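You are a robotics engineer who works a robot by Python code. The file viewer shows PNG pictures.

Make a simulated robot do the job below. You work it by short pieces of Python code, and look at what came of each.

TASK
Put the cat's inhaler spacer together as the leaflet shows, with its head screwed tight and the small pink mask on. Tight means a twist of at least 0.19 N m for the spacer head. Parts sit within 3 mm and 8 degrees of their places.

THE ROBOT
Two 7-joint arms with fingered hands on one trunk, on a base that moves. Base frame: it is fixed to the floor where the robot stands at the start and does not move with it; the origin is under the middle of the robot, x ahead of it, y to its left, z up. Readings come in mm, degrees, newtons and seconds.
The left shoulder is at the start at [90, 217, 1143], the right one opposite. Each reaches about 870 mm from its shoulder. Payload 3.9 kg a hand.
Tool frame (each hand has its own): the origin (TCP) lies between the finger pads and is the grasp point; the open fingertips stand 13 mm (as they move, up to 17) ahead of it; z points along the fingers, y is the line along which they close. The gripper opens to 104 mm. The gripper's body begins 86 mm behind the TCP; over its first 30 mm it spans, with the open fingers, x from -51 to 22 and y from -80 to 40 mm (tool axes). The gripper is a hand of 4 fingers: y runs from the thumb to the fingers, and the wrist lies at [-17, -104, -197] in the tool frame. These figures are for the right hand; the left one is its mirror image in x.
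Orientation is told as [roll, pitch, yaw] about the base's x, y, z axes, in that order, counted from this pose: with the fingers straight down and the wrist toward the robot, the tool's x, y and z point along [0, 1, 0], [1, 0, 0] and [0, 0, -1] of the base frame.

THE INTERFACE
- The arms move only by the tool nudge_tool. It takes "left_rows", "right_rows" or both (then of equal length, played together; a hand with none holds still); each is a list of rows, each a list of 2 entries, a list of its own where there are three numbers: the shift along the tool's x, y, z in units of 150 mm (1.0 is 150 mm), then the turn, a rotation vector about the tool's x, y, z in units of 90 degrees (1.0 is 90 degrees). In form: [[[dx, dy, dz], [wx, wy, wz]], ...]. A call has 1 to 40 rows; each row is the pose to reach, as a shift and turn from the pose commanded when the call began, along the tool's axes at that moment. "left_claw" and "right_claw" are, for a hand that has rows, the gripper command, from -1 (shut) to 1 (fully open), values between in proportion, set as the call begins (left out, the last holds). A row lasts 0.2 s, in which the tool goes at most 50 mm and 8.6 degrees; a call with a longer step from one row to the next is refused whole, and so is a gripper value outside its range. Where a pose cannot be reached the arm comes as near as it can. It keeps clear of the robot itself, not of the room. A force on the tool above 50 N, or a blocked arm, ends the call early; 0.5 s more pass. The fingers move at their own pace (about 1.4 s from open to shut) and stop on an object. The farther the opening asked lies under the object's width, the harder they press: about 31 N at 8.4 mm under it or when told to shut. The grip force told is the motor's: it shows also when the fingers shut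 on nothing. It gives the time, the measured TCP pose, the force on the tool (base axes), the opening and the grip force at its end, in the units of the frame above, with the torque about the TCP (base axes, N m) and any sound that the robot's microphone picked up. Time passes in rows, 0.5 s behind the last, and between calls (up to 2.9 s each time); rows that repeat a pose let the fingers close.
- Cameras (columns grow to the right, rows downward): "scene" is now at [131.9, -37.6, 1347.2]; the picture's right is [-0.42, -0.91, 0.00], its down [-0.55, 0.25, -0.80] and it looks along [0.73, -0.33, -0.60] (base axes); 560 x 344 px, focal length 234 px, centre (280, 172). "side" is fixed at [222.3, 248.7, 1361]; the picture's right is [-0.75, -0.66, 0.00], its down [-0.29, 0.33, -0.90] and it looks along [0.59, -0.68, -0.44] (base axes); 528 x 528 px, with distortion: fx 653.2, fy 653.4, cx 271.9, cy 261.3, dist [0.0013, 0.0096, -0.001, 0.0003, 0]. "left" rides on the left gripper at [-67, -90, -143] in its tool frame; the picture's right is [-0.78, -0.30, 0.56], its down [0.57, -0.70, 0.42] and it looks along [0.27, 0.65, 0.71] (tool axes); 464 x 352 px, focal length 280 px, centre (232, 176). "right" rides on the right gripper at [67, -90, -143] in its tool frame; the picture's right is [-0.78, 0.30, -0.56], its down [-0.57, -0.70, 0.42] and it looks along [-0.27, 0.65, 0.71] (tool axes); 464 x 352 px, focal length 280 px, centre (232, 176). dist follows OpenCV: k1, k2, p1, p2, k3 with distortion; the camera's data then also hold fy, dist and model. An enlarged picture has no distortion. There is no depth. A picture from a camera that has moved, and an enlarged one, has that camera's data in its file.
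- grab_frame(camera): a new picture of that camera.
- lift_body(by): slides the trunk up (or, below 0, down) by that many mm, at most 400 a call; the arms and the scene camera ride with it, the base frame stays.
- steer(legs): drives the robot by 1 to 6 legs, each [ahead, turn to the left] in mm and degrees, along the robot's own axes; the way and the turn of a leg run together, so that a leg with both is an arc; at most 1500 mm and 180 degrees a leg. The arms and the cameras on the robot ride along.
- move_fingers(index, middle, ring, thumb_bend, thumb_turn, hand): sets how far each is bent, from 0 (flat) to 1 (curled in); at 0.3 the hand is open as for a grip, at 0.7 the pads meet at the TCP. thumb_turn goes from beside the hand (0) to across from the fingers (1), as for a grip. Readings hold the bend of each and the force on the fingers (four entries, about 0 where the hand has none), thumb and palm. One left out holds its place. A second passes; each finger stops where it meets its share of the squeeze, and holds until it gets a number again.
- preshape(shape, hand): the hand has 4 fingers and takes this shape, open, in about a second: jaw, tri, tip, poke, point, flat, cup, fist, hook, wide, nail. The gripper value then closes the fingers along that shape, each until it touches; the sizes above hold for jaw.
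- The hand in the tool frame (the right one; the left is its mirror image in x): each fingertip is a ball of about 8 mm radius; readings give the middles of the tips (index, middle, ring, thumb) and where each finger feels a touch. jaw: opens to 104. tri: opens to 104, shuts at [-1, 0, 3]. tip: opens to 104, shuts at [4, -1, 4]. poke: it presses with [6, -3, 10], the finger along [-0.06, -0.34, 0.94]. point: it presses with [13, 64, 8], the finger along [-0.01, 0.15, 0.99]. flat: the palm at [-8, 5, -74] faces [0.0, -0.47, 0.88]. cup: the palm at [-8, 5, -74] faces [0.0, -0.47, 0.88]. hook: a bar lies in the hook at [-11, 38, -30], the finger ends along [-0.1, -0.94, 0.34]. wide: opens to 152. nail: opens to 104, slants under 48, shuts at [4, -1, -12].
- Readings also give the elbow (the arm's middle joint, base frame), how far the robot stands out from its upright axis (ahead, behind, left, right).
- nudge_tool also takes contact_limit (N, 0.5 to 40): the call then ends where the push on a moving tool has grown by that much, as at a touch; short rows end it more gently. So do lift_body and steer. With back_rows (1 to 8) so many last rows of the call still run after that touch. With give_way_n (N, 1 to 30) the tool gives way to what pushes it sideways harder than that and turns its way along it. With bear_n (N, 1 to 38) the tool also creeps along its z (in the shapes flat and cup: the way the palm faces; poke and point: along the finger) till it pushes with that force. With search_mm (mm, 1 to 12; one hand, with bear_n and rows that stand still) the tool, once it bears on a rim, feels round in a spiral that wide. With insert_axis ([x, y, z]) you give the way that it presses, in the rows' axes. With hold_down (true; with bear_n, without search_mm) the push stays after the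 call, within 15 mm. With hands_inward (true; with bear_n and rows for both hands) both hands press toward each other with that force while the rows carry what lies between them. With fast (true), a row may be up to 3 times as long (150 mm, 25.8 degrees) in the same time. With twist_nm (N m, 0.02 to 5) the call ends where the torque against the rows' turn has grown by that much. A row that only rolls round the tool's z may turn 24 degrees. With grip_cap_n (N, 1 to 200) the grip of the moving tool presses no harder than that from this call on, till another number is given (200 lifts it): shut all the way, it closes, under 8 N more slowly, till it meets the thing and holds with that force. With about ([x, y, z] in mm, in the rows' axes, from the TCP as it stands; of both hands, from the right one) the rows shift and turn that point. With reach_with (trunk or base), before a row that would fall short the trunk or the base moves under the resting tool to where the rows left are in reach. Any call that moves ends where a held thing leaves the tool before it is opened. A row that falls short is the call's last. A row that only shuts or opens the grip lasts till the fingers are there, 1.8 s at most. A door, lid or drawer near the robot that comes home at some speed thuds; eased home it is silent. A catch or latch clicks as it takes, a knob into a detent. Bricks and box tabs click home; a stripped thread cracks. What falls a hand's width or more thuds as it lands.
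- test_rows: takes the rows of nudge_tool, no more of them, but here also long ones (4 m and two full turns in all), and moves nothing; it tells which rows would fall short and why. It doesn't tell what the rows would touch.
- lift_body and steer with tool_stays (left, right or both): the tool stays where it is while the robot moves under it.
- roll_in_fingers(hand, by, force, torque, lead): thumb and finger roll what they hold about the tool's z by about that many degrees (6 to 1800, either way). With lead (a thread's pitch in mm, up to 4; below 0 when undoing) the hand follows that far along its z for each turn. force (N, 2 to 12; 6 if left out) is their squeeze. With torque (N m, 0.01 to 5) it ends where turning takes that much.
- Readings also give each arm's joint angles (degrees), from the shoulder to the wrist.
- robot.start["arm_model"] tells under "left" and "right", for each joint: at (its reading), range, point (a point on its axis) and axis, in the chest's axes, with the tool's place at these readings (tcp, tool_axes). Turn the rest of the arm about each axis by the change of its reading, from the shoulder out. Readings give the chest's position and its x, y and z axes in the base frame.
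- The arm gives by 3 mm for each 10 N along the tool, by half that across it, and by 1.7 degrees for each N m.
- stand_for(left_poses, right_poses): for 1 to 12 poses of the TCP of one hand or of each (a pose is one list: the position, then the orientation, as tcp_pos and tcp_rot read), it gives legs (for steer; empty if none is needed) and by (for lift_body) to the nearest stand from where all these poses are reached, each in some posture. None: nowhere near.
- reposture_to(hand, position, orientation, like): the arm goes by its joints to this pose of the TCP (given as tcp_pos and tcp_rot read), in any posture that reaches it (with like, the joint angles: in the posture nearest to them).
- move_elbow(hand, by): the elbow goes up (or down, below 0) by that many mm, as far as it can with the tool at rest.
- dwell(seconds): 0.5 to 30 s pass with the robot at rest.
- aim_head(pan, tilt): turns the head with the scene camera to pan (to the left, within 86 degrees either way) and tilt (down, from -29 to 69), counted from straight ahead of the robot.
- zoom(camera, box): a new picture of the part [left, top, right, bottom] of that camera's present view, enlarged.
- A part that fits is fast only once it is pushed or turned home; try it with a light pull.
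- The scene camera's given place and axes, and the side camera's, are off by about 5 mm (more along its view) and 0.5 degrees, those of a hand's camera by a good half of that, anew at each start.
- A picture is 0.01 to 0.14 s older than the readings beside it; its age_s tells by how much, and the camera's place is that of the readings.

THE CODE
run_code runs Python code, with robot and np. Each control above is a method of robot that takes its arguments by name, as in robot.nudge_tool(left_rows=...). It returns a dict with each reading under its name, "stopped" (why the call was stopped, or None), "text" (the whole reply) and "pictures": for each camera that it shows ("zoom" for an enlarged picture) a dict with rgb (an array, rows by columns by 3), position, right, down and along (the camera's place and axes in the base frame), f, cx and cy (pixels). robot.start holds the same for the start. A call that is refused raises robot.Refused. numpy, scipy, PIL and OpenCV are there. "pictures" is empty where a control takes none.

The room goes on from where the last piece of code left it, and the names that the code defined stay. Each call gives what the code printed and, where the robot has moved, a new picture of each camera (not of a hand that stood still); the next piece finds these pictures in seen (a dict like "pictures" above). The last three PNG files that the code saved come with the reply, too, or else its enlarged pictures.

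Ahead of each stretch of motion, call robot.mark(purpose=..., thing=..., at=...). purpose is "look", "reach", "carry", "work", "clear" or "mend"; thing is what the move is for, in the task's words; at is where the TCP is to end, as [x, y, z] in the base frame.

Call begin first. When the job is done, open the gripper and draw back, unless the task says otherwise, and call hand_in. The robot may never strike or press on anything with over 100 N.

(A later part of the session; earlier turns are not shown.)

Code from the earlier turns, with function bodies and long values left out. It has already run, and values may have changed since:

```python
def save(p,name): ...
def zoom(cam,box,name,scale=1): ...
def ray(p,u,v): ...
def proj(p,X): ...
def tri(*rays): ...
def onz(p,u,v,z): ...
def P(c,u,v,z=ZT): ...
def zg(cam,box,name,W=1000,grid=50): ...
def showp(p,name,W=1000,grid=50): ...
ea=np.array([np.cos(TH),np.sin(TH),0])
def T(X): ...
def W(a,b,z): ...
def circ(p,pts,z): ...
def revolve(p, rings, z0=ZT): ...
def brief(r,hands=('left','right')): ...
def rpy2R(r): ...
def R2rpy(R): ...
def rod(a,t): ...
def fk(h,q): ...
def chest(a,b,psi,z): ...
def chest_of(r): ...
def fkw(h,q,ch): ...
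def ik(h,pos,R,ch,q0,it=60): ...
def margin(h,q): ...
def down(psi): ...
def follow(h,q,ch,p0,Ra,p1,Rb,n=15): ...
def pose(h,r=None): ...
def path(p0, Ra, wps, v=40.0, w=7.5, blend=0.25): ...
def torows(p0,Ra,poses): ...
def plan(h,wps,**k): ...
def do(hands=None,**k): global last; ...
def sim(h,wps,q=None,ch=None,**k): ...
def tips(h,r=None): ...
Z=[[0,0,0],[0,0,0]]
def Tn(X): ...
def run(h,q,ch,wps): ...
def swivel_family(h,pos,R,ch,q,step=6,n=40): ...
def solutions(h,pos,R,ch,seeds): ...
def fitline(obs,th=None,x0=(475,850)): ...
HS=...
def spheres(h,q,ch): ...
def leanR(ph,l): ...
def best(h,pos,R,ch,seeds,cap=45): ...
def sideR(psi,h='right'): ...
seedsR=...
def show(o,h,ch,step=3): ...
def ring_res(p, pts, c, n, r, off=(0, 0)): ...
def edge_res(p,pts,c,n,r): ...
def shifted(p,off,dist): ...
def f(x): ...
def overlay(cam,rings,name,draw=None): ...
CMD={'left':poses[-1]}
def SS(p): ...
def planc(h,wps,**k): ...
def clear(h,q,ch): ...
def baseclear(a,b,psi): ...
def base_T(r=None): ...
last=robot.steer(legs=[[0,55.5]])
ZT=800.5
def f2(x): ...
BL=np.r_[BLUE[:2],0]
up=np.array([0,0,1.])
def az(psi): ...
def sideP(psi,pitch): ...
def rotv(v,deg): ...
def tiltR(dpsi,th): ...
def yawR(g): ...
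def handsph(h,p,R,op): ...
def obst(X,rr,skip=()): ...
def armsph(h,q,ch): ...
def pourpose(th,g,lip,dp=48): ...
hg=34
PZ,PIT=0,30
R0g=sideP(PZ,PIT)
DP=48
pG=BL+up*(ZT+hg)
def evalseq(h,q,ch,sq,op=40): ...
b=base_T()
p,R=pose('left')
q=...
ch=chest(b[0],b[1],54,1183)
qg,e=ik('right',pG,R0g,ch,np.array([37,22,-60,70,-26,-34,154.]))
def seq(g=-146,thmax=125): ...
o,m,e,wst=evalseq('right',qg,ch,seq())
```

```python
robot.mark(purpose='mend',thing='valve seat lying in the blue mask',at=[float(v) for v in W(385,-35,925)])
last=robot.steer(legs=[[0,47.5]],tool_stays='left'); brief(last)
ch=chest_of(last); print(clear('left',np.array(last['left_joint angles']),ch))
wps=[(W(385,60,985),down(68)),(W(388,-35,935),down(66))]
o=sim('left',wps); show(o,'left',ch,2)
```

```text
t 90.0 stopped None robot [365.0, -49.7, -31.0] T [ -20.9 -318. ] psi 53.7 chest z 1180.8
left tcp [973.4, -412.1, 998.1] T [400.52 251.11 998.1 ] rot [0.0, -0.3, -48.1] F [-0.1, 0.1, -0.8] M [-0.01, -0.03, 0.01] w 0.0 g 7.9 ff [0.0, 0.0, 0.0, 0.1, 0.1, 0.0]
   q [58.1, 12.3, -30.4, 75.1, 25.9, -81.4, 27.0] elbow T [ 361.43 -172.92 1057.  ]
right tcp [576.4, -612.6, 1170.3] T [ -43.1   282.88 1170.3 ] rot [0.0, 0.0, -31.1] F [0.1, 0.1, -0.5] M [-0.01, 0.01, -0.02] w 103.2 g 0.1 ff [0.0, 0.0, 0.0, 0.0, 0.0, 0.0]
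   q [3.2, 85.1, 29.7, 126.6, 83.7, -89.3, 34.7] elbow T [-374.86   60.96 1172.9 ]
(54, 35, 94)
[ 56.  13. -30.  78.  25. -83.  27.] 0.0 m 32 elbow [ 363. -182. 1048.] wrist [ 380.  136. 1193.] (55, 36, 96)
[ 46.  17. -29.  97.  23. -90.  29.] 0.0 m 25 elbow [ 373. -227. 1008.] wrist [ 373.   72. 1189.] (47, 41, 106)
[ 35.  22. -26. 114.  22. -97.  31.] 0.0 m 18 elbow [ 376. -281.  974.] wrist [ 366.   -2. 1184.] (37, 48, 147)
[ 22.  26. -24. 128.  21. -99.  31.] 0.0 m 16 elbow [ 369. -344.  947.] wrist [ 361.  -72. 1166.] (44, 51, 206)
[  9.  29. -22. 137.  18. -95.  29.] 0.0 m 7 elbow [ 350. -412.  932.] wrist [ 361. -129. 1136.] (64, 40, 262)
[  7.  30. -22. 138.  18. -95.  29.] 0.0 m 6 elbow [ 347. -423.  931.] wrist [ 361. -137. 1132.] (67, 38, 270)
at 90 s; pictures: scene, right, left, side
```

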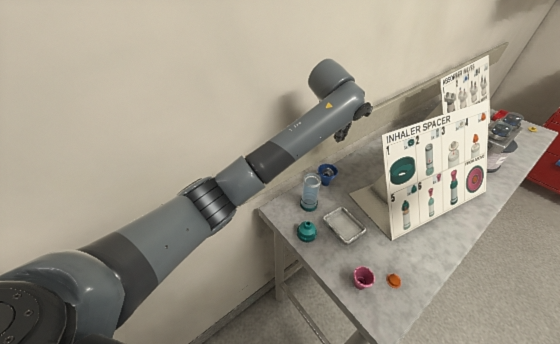

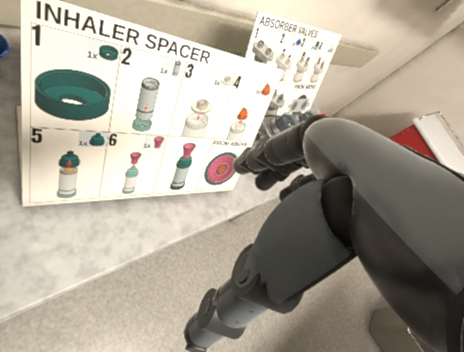

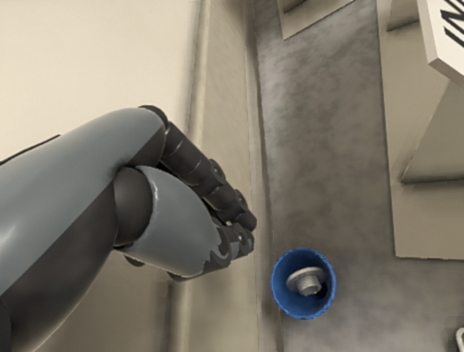

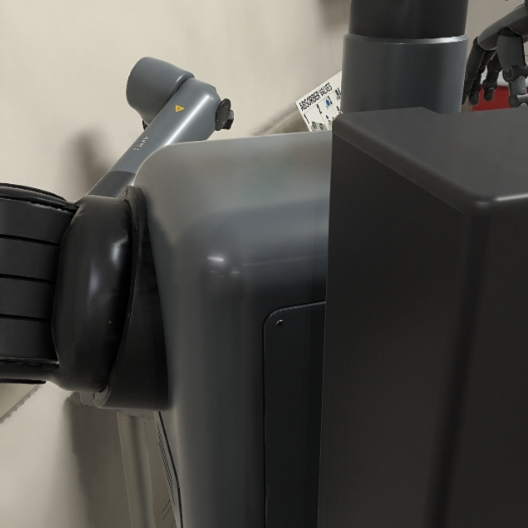

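```python
ch=chest_of(last); qR=np.array(last['right_joint angles']); pR,RR=pose('right')
pre=W(330,150,1000)
for mid in ([],[(W(120,150,1100),sideP(40,55))]):
    o=sim('right',mid+[(pre,R0g),(W(385,225,950),R0g),(pG,R0g)])
    for x in o[::4]+[o[-1]]:
        p_,R_,pts=fkw('right',x[0],ch); print(T(p_).round(),x[0].round(),round(x[1],3),'elbow',T(pts[3]).round(),min(obst(*handsph('right',p_,R_,70)).values()),min(obst(*armsph('right',x[0],ch)).values()))
    print()
qg,e=ik('right',pG,R0g,ch,np.array([37,22,-60,70,-26,-34,154.]))
qpre=sim('right',[(W(385,225,950),R0g),(pre,R0g)],q=qg,ch=ch)[-1][0]; print(qg,qpre)
for s_ in np.linspace(0,1,9):
    q=qR*(1-s_)+qpre*s_; p_,R_,pts=fkw('right',q,ch); print(T(p_).round(),obst(*handsph('right',p_,R_,100)))
```

```text
[ -35.  280. 1165.] [  3.  85.  29. 128.  83. -88.  37.] 0.0 elbow [-374.   63. 1171.] 274 364
[  90.  236. 1109.] [ 10.  86.   4. 139.  67. -67.  75.] 0.0 elbow [-362.   76. 1172.] 156 345
[ 224.  188. 1048.] [ 29.  64. -37. 138.  23. -67. 114.] 0.0 elbow [-276.  114. 1075.] 37 241
[346. 174. 985.] [ 31.  36. -52. 114. -10. -61. 135.] 0.0 elbow [-168.   84.  983.] 42 144
[403. 237. 872.] [ 34.  25. -54.  81. -20. -40. 143.] 0.0 elbow [-115.   65.  968.] 15 59
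[411. 242. 834.] [ 34.  21. -54.  71. -26. -34. 148.] 0.0 elbow [-100.   52.  960.] 10 33

[ -40.  280. 1168.] [  3.  85.  30. 128.  83. -89.  37.] 0.0 elbow [-375.   62. 1171.] 279 364
[  14.  239. 1145.] [  0.  88.  24. 143.  68. -87.  82.] 0.011 elbow [-378.   59. 1182.] 245 364
[  64.  235. 1146.] [-37. 117.  53. 143.  66. -83. 140.] 0.122 elbow [-336.   52. 1315.] 213 347
[ 154.  158. 1097.] [-65. 141.  76. 143.  60. -93. 171.] 0.08 elbow [-225.  100. 1327.] 146 314
[ 270.  188. 1129.] [-65. 146.  62. 130.  19. -67. 171.] 0.357 elbow [-200.  106. 1323.] 68 255
[ 286.  302. 1214.] [-65. 146.  61. 110.   4. -56. 171.] 0.898 elbow [-201.  106. 1323.] 117 201
[ 248.  357. 1221.] [-65. 146.  57. 106.   1. -62. 171.] 1.289 elbow [-202.  107. 1321.] 120 186
[ 248.  357. 1221.] [-65. 146.  57. 106.   1. -62. 171.] 1.289 elbow [-202.  107. 1321.] 120 186

[ 36.55  23.64 -59.11  71.33 -25.62 -34.88 154.  ] [ 33.91  41.88 -56.66 120.93  -8.72 -66.01 140.51]
[ -43.  283. 1169.] {'tube': 459, 'head': 485, 'pink': 391, 'orange': 371, 'wall': 474, 'leaf': 272, 'table': 357, 'tray': 415}
[ -24.  313. 1131.] {'tube': 450, 'head': 462, 'pink': 357, 'orange': 332, 'wall': 466, 'leaf': 239, 'table': 319, 'tray': 395}
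[   5.  333. 1093.] {'tube': 413, 'head': 420, 'pink': 322, 'orange': 293, 'wall': 447, 'leaf': 199, 'table': 280, 'tray': 345}
[  45.  342. 1059.] {'tube': 360, 'head': 373, 'pink': 287, 'orange': 258, 'wall': 412, 'leaf': 153, 'table': 244, 'tray': 292}
[  95.  338. 1030.] {'tube': 301, 'head': 321, 'pink': 255, 'orange': 230, 'wall': 363, 'leaf': 104, 'table': 215, 'tray': 240}
[ 153.  318. 1009.] {'tube': 235, 'head': 264, 'pink': 228, 'orange': 215, 'wall': 307, 'leaf': 52, 'table': 193, 'tray': 195}
[215. 281. 998.] {'tube': 163, 'head': 206, 'pink': 210, 'orange': 217, 'wall': 244, 'leaf': 3, 'table': 180, 'tray': 171}
[276. 226. 995.] {'tube': 96, 'head': 156, 'pink': 196, 'orange': 215, 'wall': 185, 'leaf': 3, 'table': 176, 'tray': 167}
[ 330.  150. 1000.] {'tube': 76, 'head': 137, 'pink': 176, 'orange': 217, 'wall': 134, 'leaf': 44, 'table': 176, 'tray': 161}
at 90 s; pictures: none, as the robot has not moved
```

```python
robot.mark(purpose='mend',thing='blue mask that holds the valve seat',at=[float(v) for v in pG])
last=robot.preshape(shape='tri',hand='right')
rl=plan('left',[(W(385,60,985),down(68)),(W(388,-30,940),down(66))])
pre=W(325,145,1000); rr_=plan('right',[(pre,R0g)],v=36,w=7)
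n=max(len(rl),len(rr_)); rl+= [rl[-1]]*(n-len(rl)); print(n,robot.test_rows(left_rows=rl,right_rows=rr_)['text'])
do(left_rows=rl,right_rows=rr_,left_claw=-0.1,right_claw=0.35)
print(last['right_fingertips'])
Rr=showp(robot.grab_frame(camera='right')['pictures']['right'],'z1.png',1160)
Cs=zg('scene',[270,130,400,240],'z2.png',1200)
```

```text
14 every row is in reach
left fingertips at the last pose, as now bent (base frame): [[851.0, -164.0, 936.0], [862.0, -150.0, 937.0], [871.0, -132.0, 1004.0], [849.0, -152.0, 938.0]]
right fingertips at the last pose, as now bent (base frame): [[894.0, -394.0, 1009.0], [884.0, -398.0, 989.0], [807.0, -358.0, 999.0], [841.0, -287.0, 1000.0]]
t 94.2 stopped None robot [365.0, -49.7, -31.1] T [ -20.9 -318. ] psi 53.8 chest z 1179.5
left tcp [852.4, -156.8, 938.5] T [387.41 -31.1  938.5 ] rot [-0.1, -0.3, -43.4] F [0.0, -1.6, 0.7] M [0.01, -0.02, 0.03] w 44.1 g 0.1 ff [0.0, 0.0, 0.0, 0.1, 0.0, 0.1]
   q [8.4, 28.9, -21.6, 137.6, 17.6, -95.4, 28.5] elbow T [ 347.13 -415.75  926.8 ]
right tcp [860.8, -341.7, 1000.2] T [ 323.81  142.71 1000.2 ] rot [60.0, 0.1, -67.1] F [-0.4, -1.1, 0.6] M [0.05, 0.0, 0.01] w 68.5 g 0.0 ff [0.1, 0.1, 0.0, 0.0, 0.1, 0.0]
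   q [26.6, 35.4, -50.5, 121.7, -11.2, -66.6, 131.5] elbow T [-180.33   68.3   967.2 ]
  >> left joints allow a turn about the tool's z of: [240.0, -40.0]
  >> right joints allow a turn about the tool's z of: [90.0, -60.0]
[[10.6, 43.3, 4.0], [-11.0, 42.7, 4.5], [-30.2, -7.0, -54.7], [-0.4, -43.3, 1.6]]
at 94 s; pictures: scene, right, left, side, z1.png, z2.png
```

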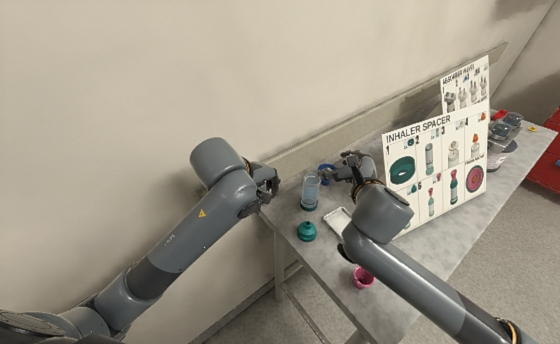

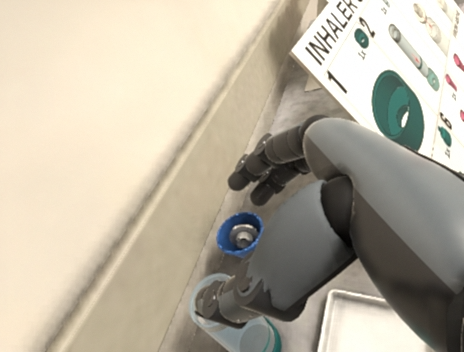

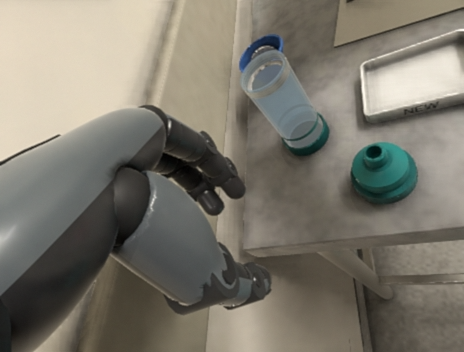

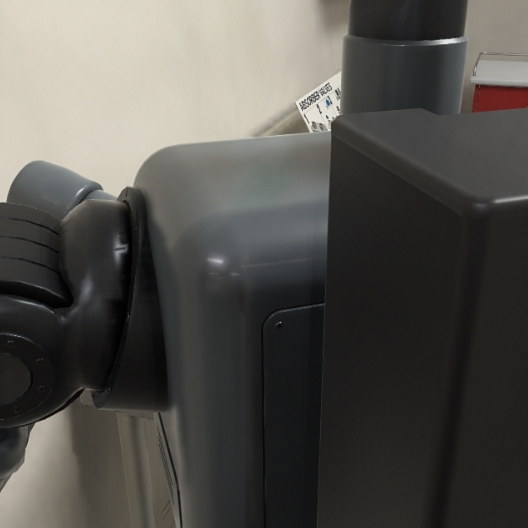

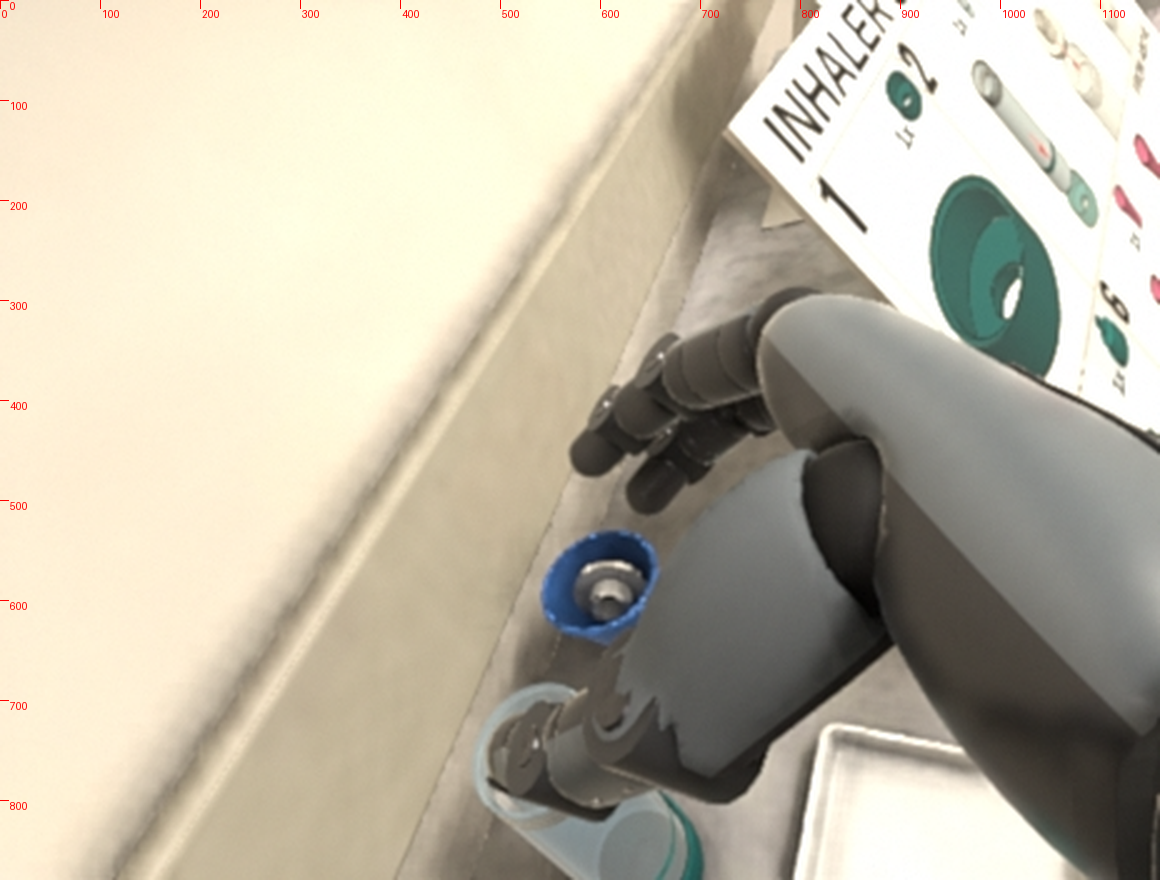

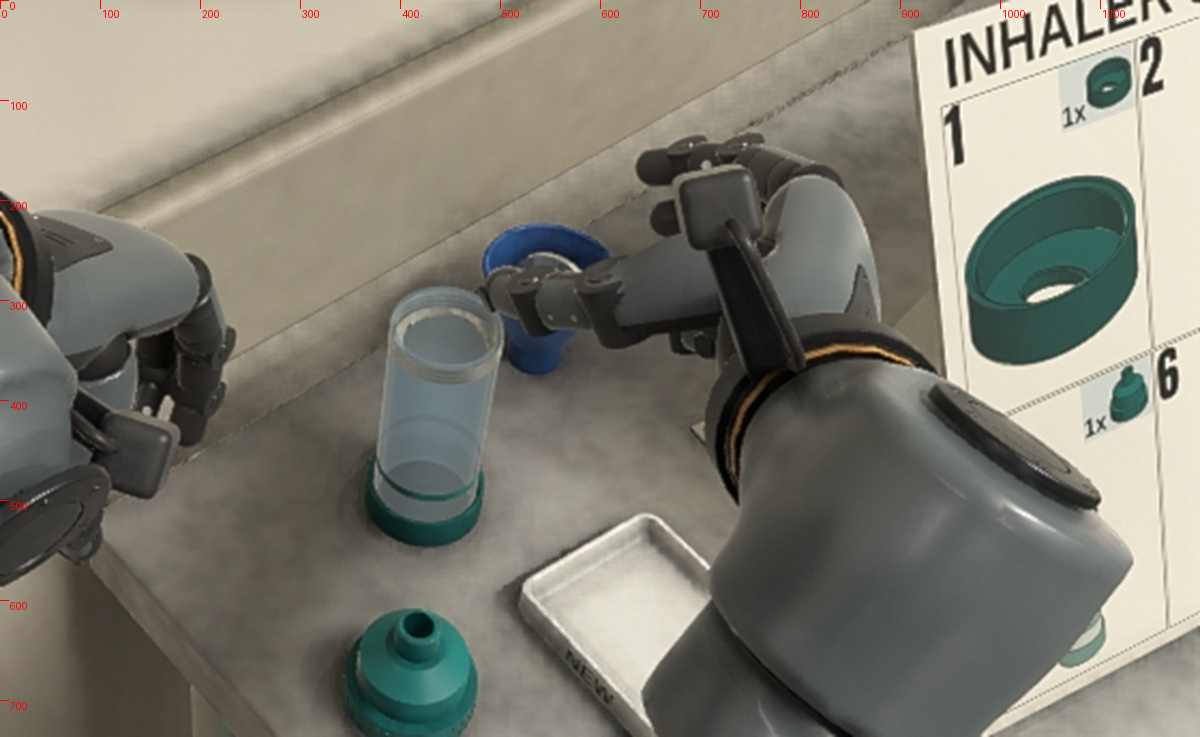

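```python
def handsph(h,p,R,op):
    sx=-1 if h=='left' else 1; t=op/2+8
    L_=HS[:8]+[((0,-t,3),9),((0,-t-8,-20),11),((0,-0.4*t-35,-50),14),((0,-52,-88),21),((11,t,3),9),((-11,t,3),9),((12,0.6*t+26,-12),10),((-11,0.6*t+26,-12),10),((12,0.5*t+30,-40),11),((-11,0.5*t+30,-40),11),((10,22,-82),15),((-10,22,-82),15),((-17,-104,-197),58),((-17,-125,-225),52)]
    return np.array([p+R@(np.array(v)*[sx,1,1]) for v,_ in L_]),np.array([r for _,r in L_])
def check(h,wps,op,skip=(),step=2,**k):
    ch=chest_of(last); o=sim(h,wps,**k)
    for x in o[::step]+[o[-1]]:
        p_,R_,pts=fkw(h,x[0],ch); d=obst(*handsph(h,p_,R_,op),skip); d2=obst(*armsph(h,x[0],ch),skip)
        print(T(p_).round(),'m',round(margin(h,x[0])),'e',round(x[1],3),{k_:v for k_,v in d.items() if v<45},'arm',{k_:v for k_,v in d2.items() if v<45})
print('rim by right camera',T(onz(Rr,600,586,862)),'leaf corner',T(tri(ray(Rr,725,130),ray(Cs,912,33))[0]))
wps=[(W(368,205,975),R0g),(W(372,241,925),R0g),(W(374,242,860),R0g)]
check('right',wps,68,v=25,step=1)
do(right_rows=plan('right',wps,v=25,blend=0.15))
Rr=zg('right',[140,140,320,300],'z1.png',1100)
Cs=zg('scene',[285,140,378,220],'z2.png',1200)
Ls1=zg('left',[220,10,380,150],'z3.png',1100)
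```

```text
rim by right camera [403.99 234.57 862.  ] leaf corner [ 294.06  278.7  1050.7 ]
[327. 149. 997.] m 23 e 0.0 {} arm {}
[337. 162. 992.] m 27 e 0.0 {} arm {}
[350. 180. 985.] m 31 e 0.0 {'leaf': 37} arm {}
[361. 197. 977.] m 36 e 0.0 {'leaf': 28} arm {}
[368. 212. 964.] m 40 e 0.0 {'tube': 34, 'leaf': 24} arm {}
[370. 226. 946.] m 39 e 0.0 {'tube': 25, 'leaf': 19} arm {}
[372. 236. 927.] m 38 e 0.0 {'tube': 25, 'leaf': 24} arm {}
[373. 241. 905.] m 36 e 0.0 {'tube': 26, 'leaf': 29} arm {}
[373. 242. 883.] m 34 e 0.0 {'tube': 26, 'leaf': 31} arm {}
[374. 242. 866.] m 33 e 0.0 {'tube': 26, 'leaf': 33, 'table': 42, 'tray': 42} arm {}
[374. 242. 860.] m 32 e 0.0 {'tube': 26, 'leaf': 33, 'table': 36, 'tray': 37} arm {}
[374. 242. 860.] m 32 e 0.0 {'tube': 26, 'leaf': 33, 'table': 36, 'tray': 37} arm {}
t 96.9 stopped None robot [365.0, -49.7, -31.1] T [ -20.9 -318. ] psi 53.8 chest z 1182.2
right tcp [949.1, -416.3, 859.5] T [376.48 245.61 859.5 ] rot [60.4, 0.1, -67.6] F [-0.4, -0.4, 0.1] M [0.0, -0.02, 0.02] w 68.5 g 0.1 ff [0.0, 0.0, 0.0, 0.1, 0.0, 0.1]
   q [28.3, 25.5, -49.6, 82.7, -21.9, -36.7, 140.5] elbow T [-134.11   48.5   953.4 ]
  >> right joints allow a turn about the tool's z of: [150.0, -20.0]
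at 97 s; pictures: scene, right, side, z1.png, z2.png, z3.png
```

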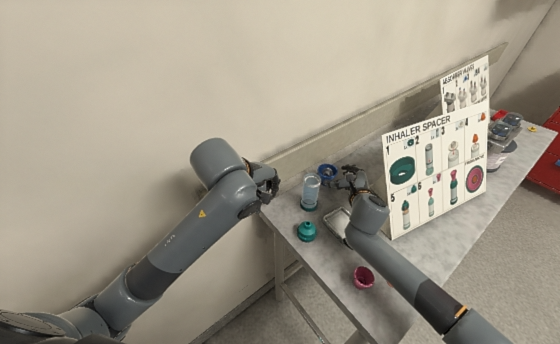

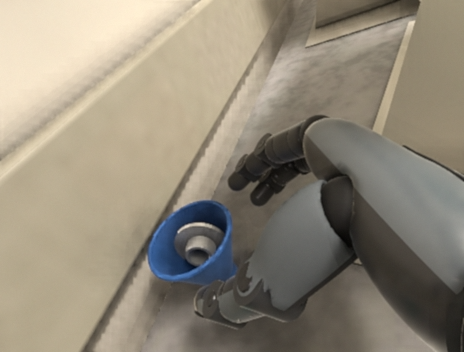

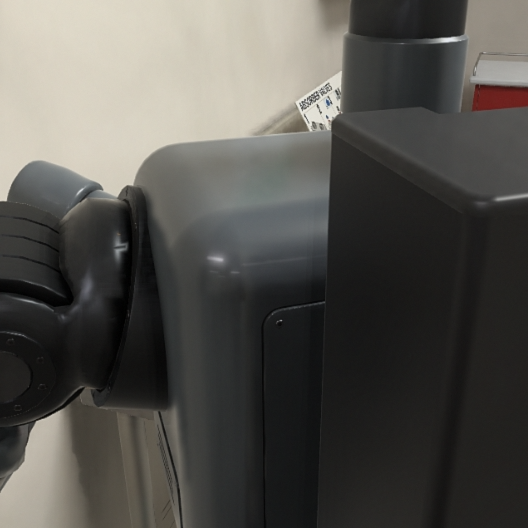

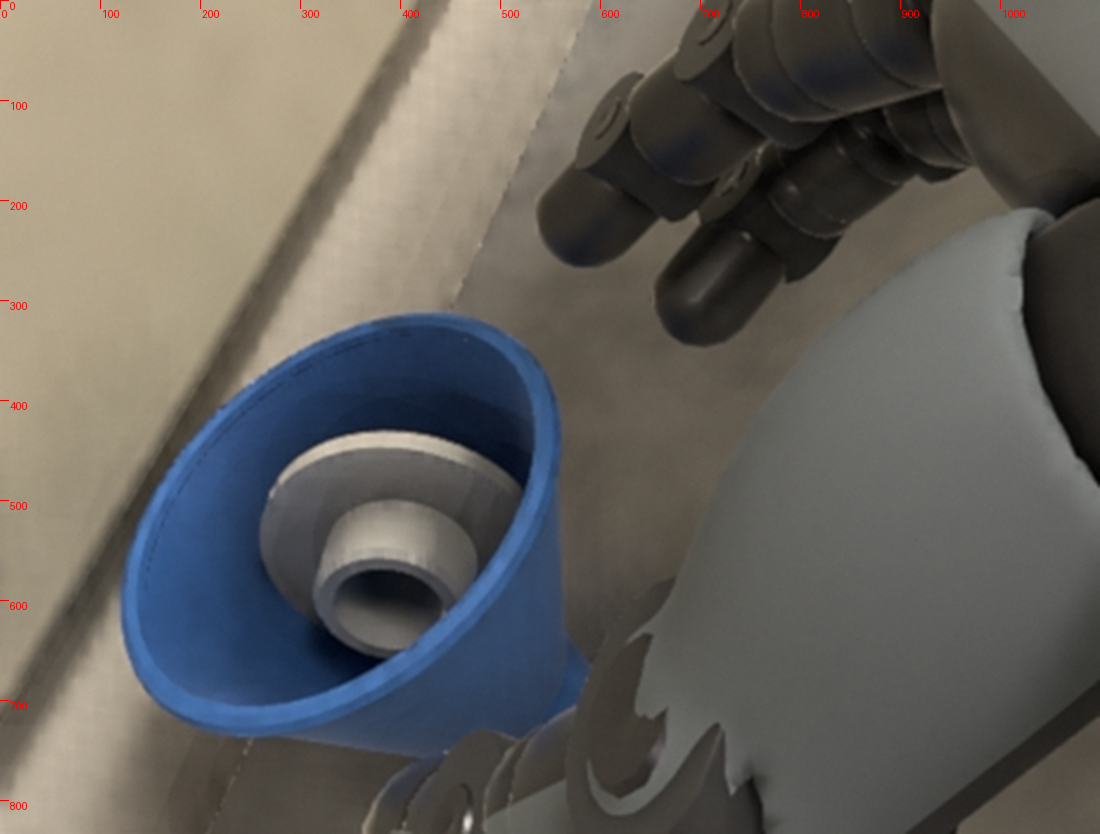

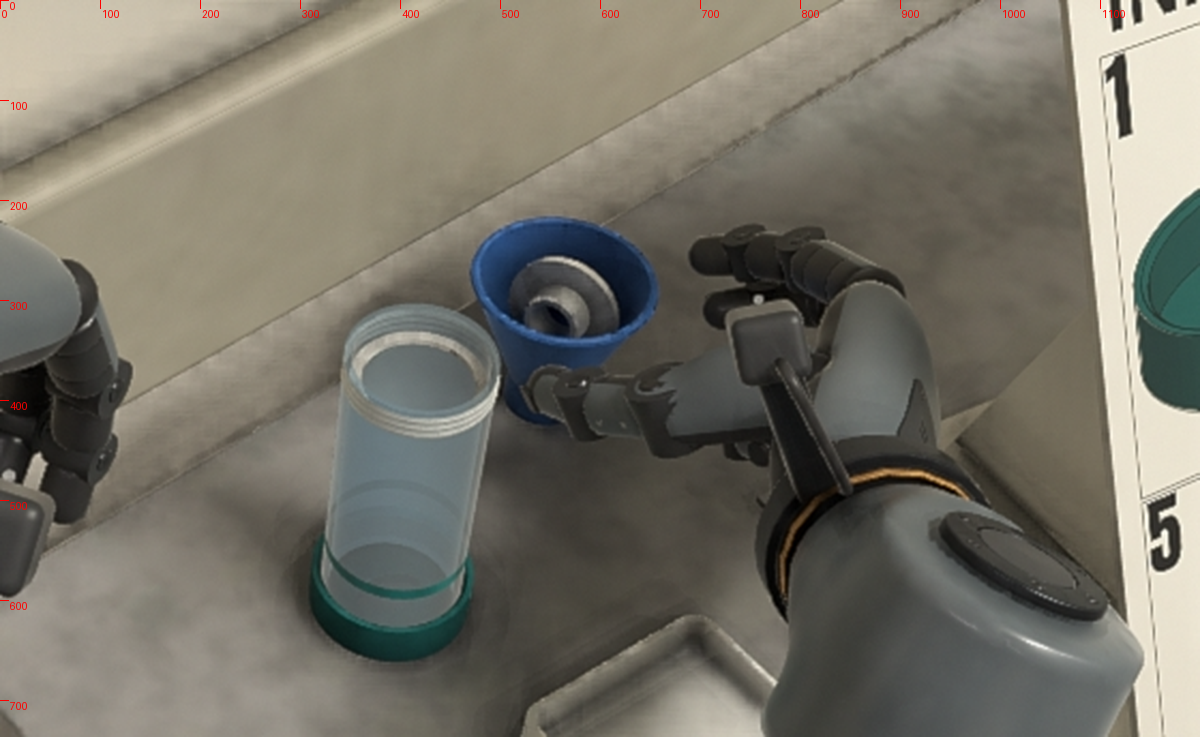

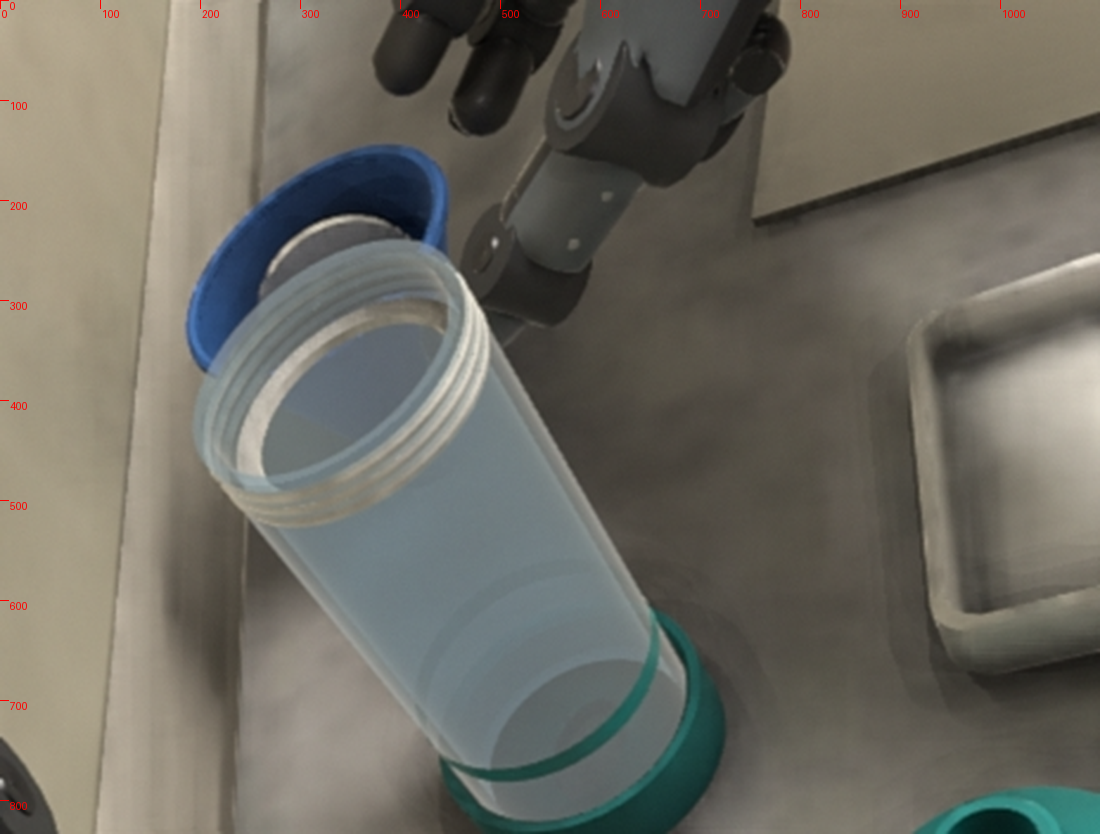

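```python
p,R=pose('right'); tp=tips('right'); u=proj(Rr,tp[:2]); dep=(tp[:2]-Rr['position'])@Rr['along']
off=(np.array([[584,219],[703,298]])-u)*(dep/Rr['f'])[:,None]; print(off); ROFF=-off.mean(0)
rim=[(122,610),(150,500),(240,390),(340,328),(430,312),(510,338),(560,420),(540,530),(470,630),(370,705),(260,737),(170,715)]
for cam in (Rr,shifted(Rr,ROFF,0)):
    for z in (858,862,866): c,rr,e=circ(cam,rim,z); print(z,T(np.r_[c,z]),round(rr,2),round(e,2))
print(T(p))
```

```text
[[2.87 3.55]
 [4.01 2.21]]
858 [408.73 242.94 858.  ] 33.06 0.83
862 [404.91 240.24 862.  ] 32.04 0.81
866 [401.1  237.54 866.  ] 31.03 0.78
858 [414.71 246.26 858.  ] 33.92 0.86
862 [410.89 243.56 862.  ] 32.91 0.83
866 [407.08 240.86 866.  ] 31.89 0.81
[376.48 245.61 859.5 ]
at 97 s; pictures: none, as the robot has not moved
```

```python
pG=W(410,244.5,ZT+34)
wps=[(W(385,244.5,840),R0g),(pG,R0g)]
p,R=pose('right'); ps=path(p,R,wps,v=12,blend=0.15)
do(right_rows=torows(p,R,ps),contact_limit=3); CMD['right']=ps[-1]
print(last['right_fingertips'],last.get('right_touch'))
Rr=zg('right',[140,140,320,300],'z1.png',1100)
Cs=zg('scene',[285,140,378,220],'z2.png',1200)
```

```text
t 99.3 stopped None robot [365.0, -49.7, -31.1] T [ -20.9 -318. ] psi 53.8 chest z 1179.8
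right tcp [977.7, -401.7, 834.2] T [408.5  243.18 834.2 ] rot [59.7, 0.0, -67.2] F [0.9, -0.7, -0.2] M [-0.01, 0.01, 0.03] w 68.5 g 0.1 ff [0.0, 0.1, 0.0, 0.1, 0.1, 0.0]
   q [31.7, 19.0, -50.6, 71.3, -26.0, -33.1, 143.6] elbow T [-99.74  41.75 952.  ]
  >> right joints allow a turn about the tool's z of: [140.0, -10.0]
[[10.6, 43.3, 4.0], [-11.0, 42.7, 4.5], [-30.2, -7.0, -54.7], [-0.4, -43.3, 1.6]] None
at 99 s; pictures: scene, right, side, z1.png, z2.png
```

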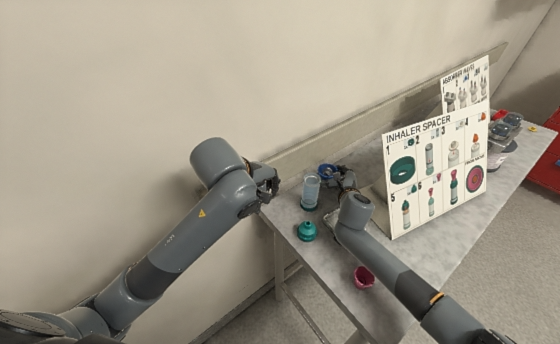

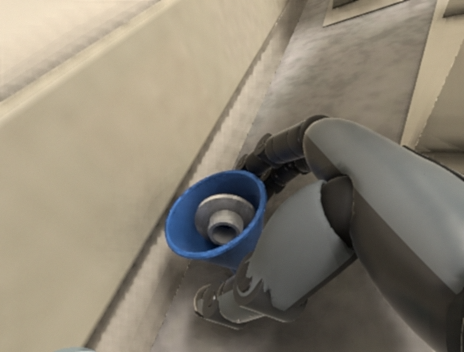

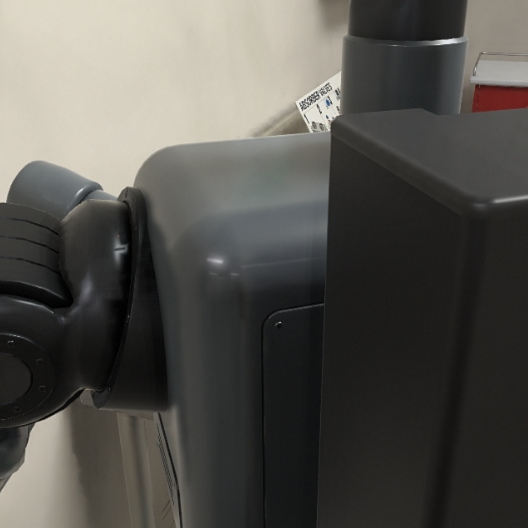

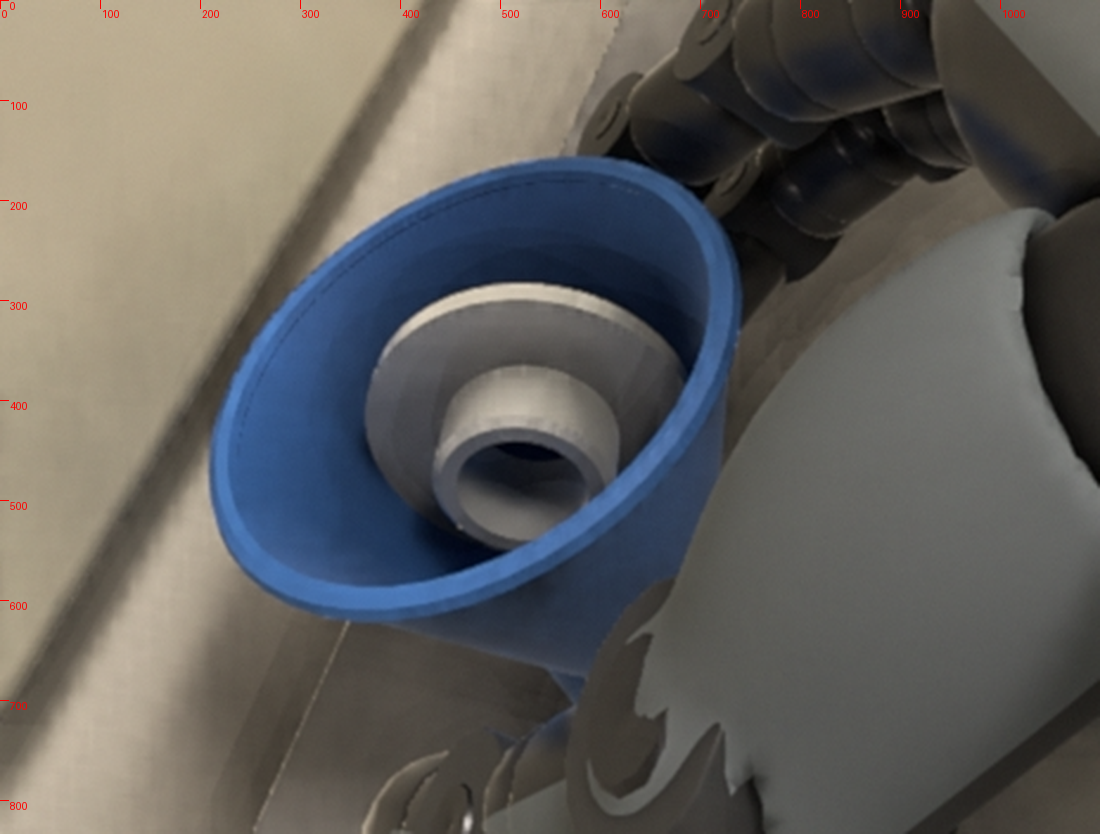

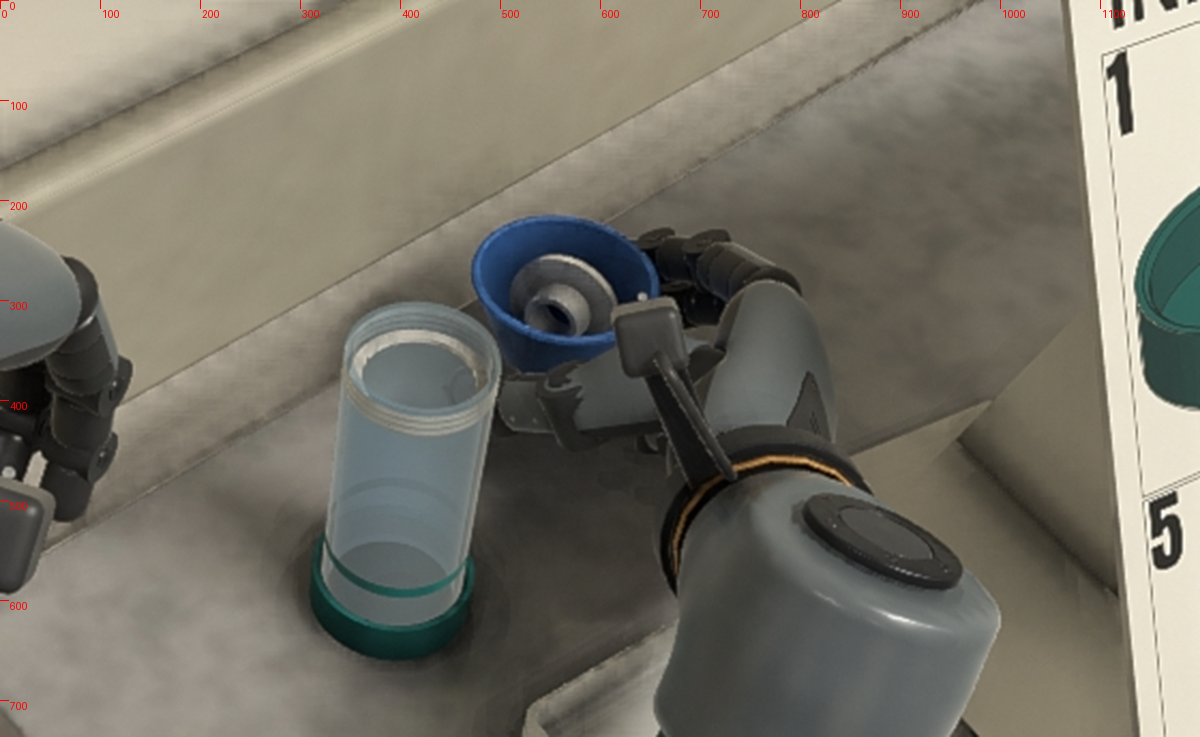

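```python
do(right_rows=[Z],right_claw=-1,grip_cap_n=7.5)
print(last['right_fingertips'],last.get('right_touch'))
Rr=zg('right',[140,140,320,300],'z1.png',1100)
Cs=zg('scene',[285,140,378,220],'z2.png',1200)
```

```text
t 101.0 stopped None robot [365.0, -49.7, -31.1] T [ -20.9 -318. ] psi 53.8 chest z 1179.8
right tcp [977.6, -401.8, 834.2] T [408.37 243.23 834.2 ] rot [59.7, 0.0, -67.2] F [0.1, 0.2, -0.7] M [0.03, 0.01, 0.02] w 39.4 g 5.0 ff [0.0, 1.0, 0.0, 0.1, 0.8, 0.0]
   q [31.7, 19.0, -50.6, 71.3, -26.0, -33.1, 143.6] elbow T [-98.65  42.52 953.6 ]
  >> right joints allow a turn about the tool's z of: [140.0, -10.0]
[[9.1, 30.1, 4.6], [-11.2, 20.1, 3.9], [-30.2, -7.0, -54.7], [0.2, -32.0, 2.4]] [None, [-8.0, 14.9, 4.2], None, [2.0, -25.1, 2.6]]
at 101 s; pictures: scene, right, side, z1.png, z2.png
```

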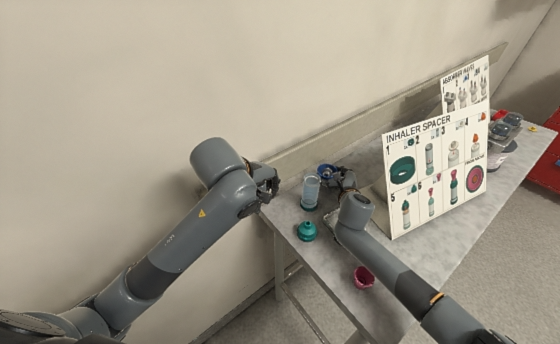

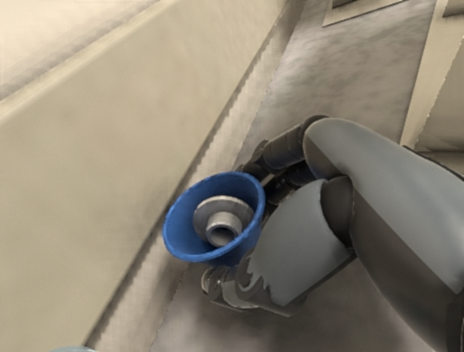

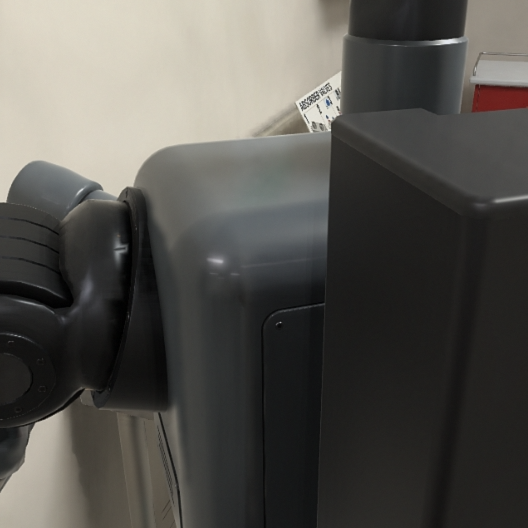

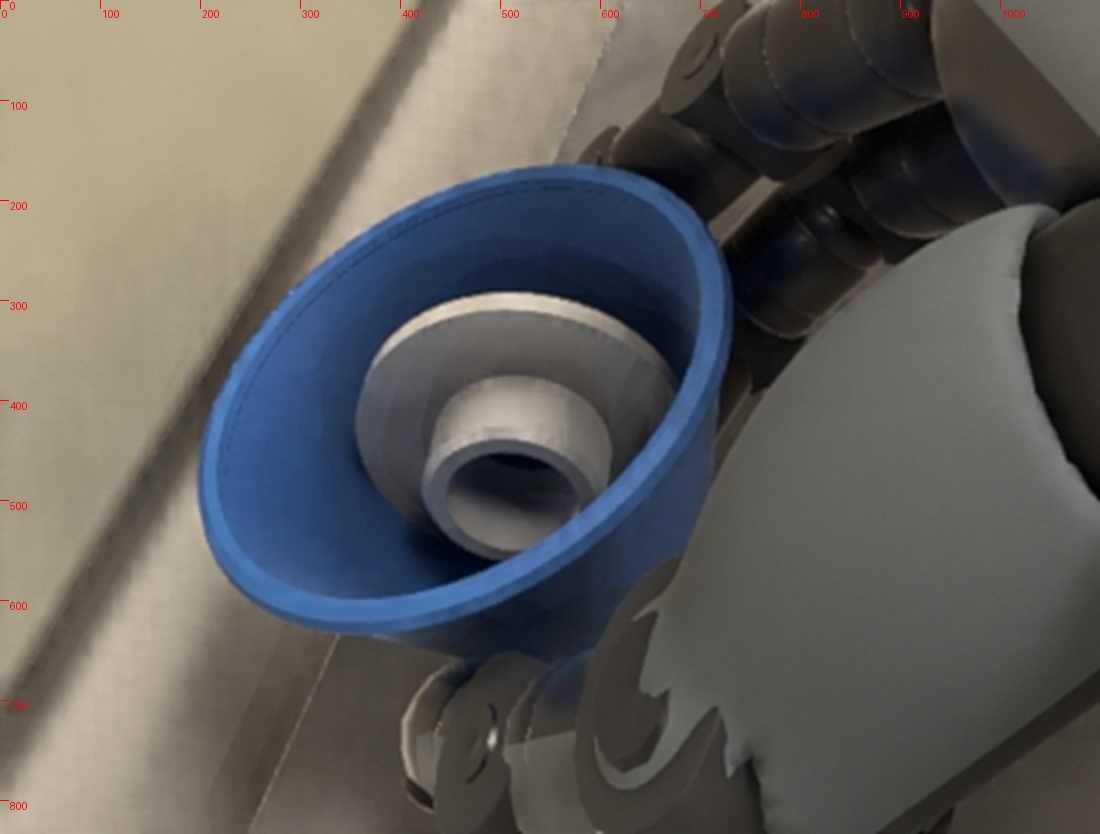

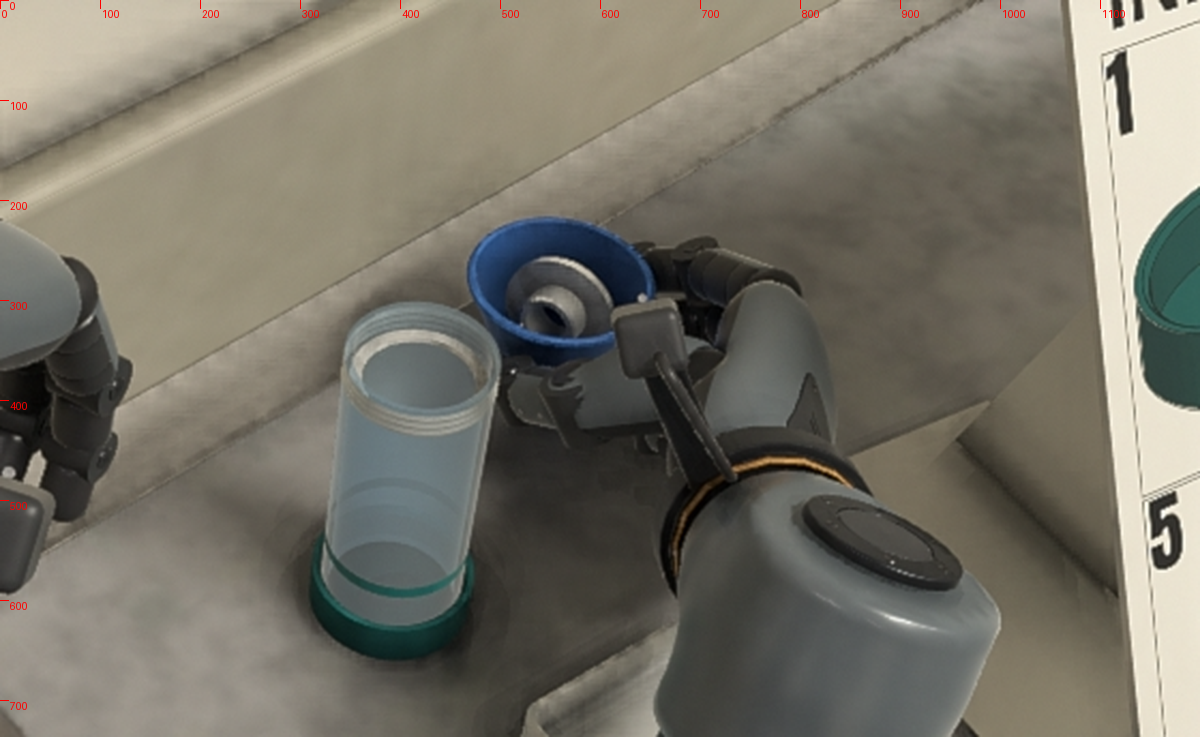

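```python
do(right_rows=[Z,Z,Z],right_claw=-1,grip_cap_n=9)
print(last['right_fingertips'],last.get('right_touch'))
Rr=zg('right',[140,140,320,300],'z1.png',1100)
```

```text
t 102.2 stopped None robot [365.0, -49.7, -31.1] T [ -20.9 -318. ] psi 53.8 chest z 1179.8
right tcp [977.7, -401.6, 834.2] T [408.54 243.09 834.2 ] rot [59.7, 0.0, -67.2] F [-0.1, 0.3, 0.2] M [0.01, 0.0, 0.0] w 36.3 g 8.0 ff [3.0, 3.1, 0.0, 0.1, 5.9, 0.1]
   q [31.7, 19.0, -50.6, 71.3, -26.0, -33.1, 143.6] elbow T [-98.65  42.52 953.6 ]
  >> right joints allow a turn about the tool's z of: [140.0, -10.0]
[[9.3, 28.1, 4.4], [-11.2, 20.1, 3.9], [-30.0, -7.0, -62.3], [0.1, -28.8, 3.1]] [[9.7, 21.5, 0.9], [-7.8, 15.4, 4.5], None, [1.9, -23.3, 3.4]]
at 102 s; pictures: scene, right, side, z1.png
```

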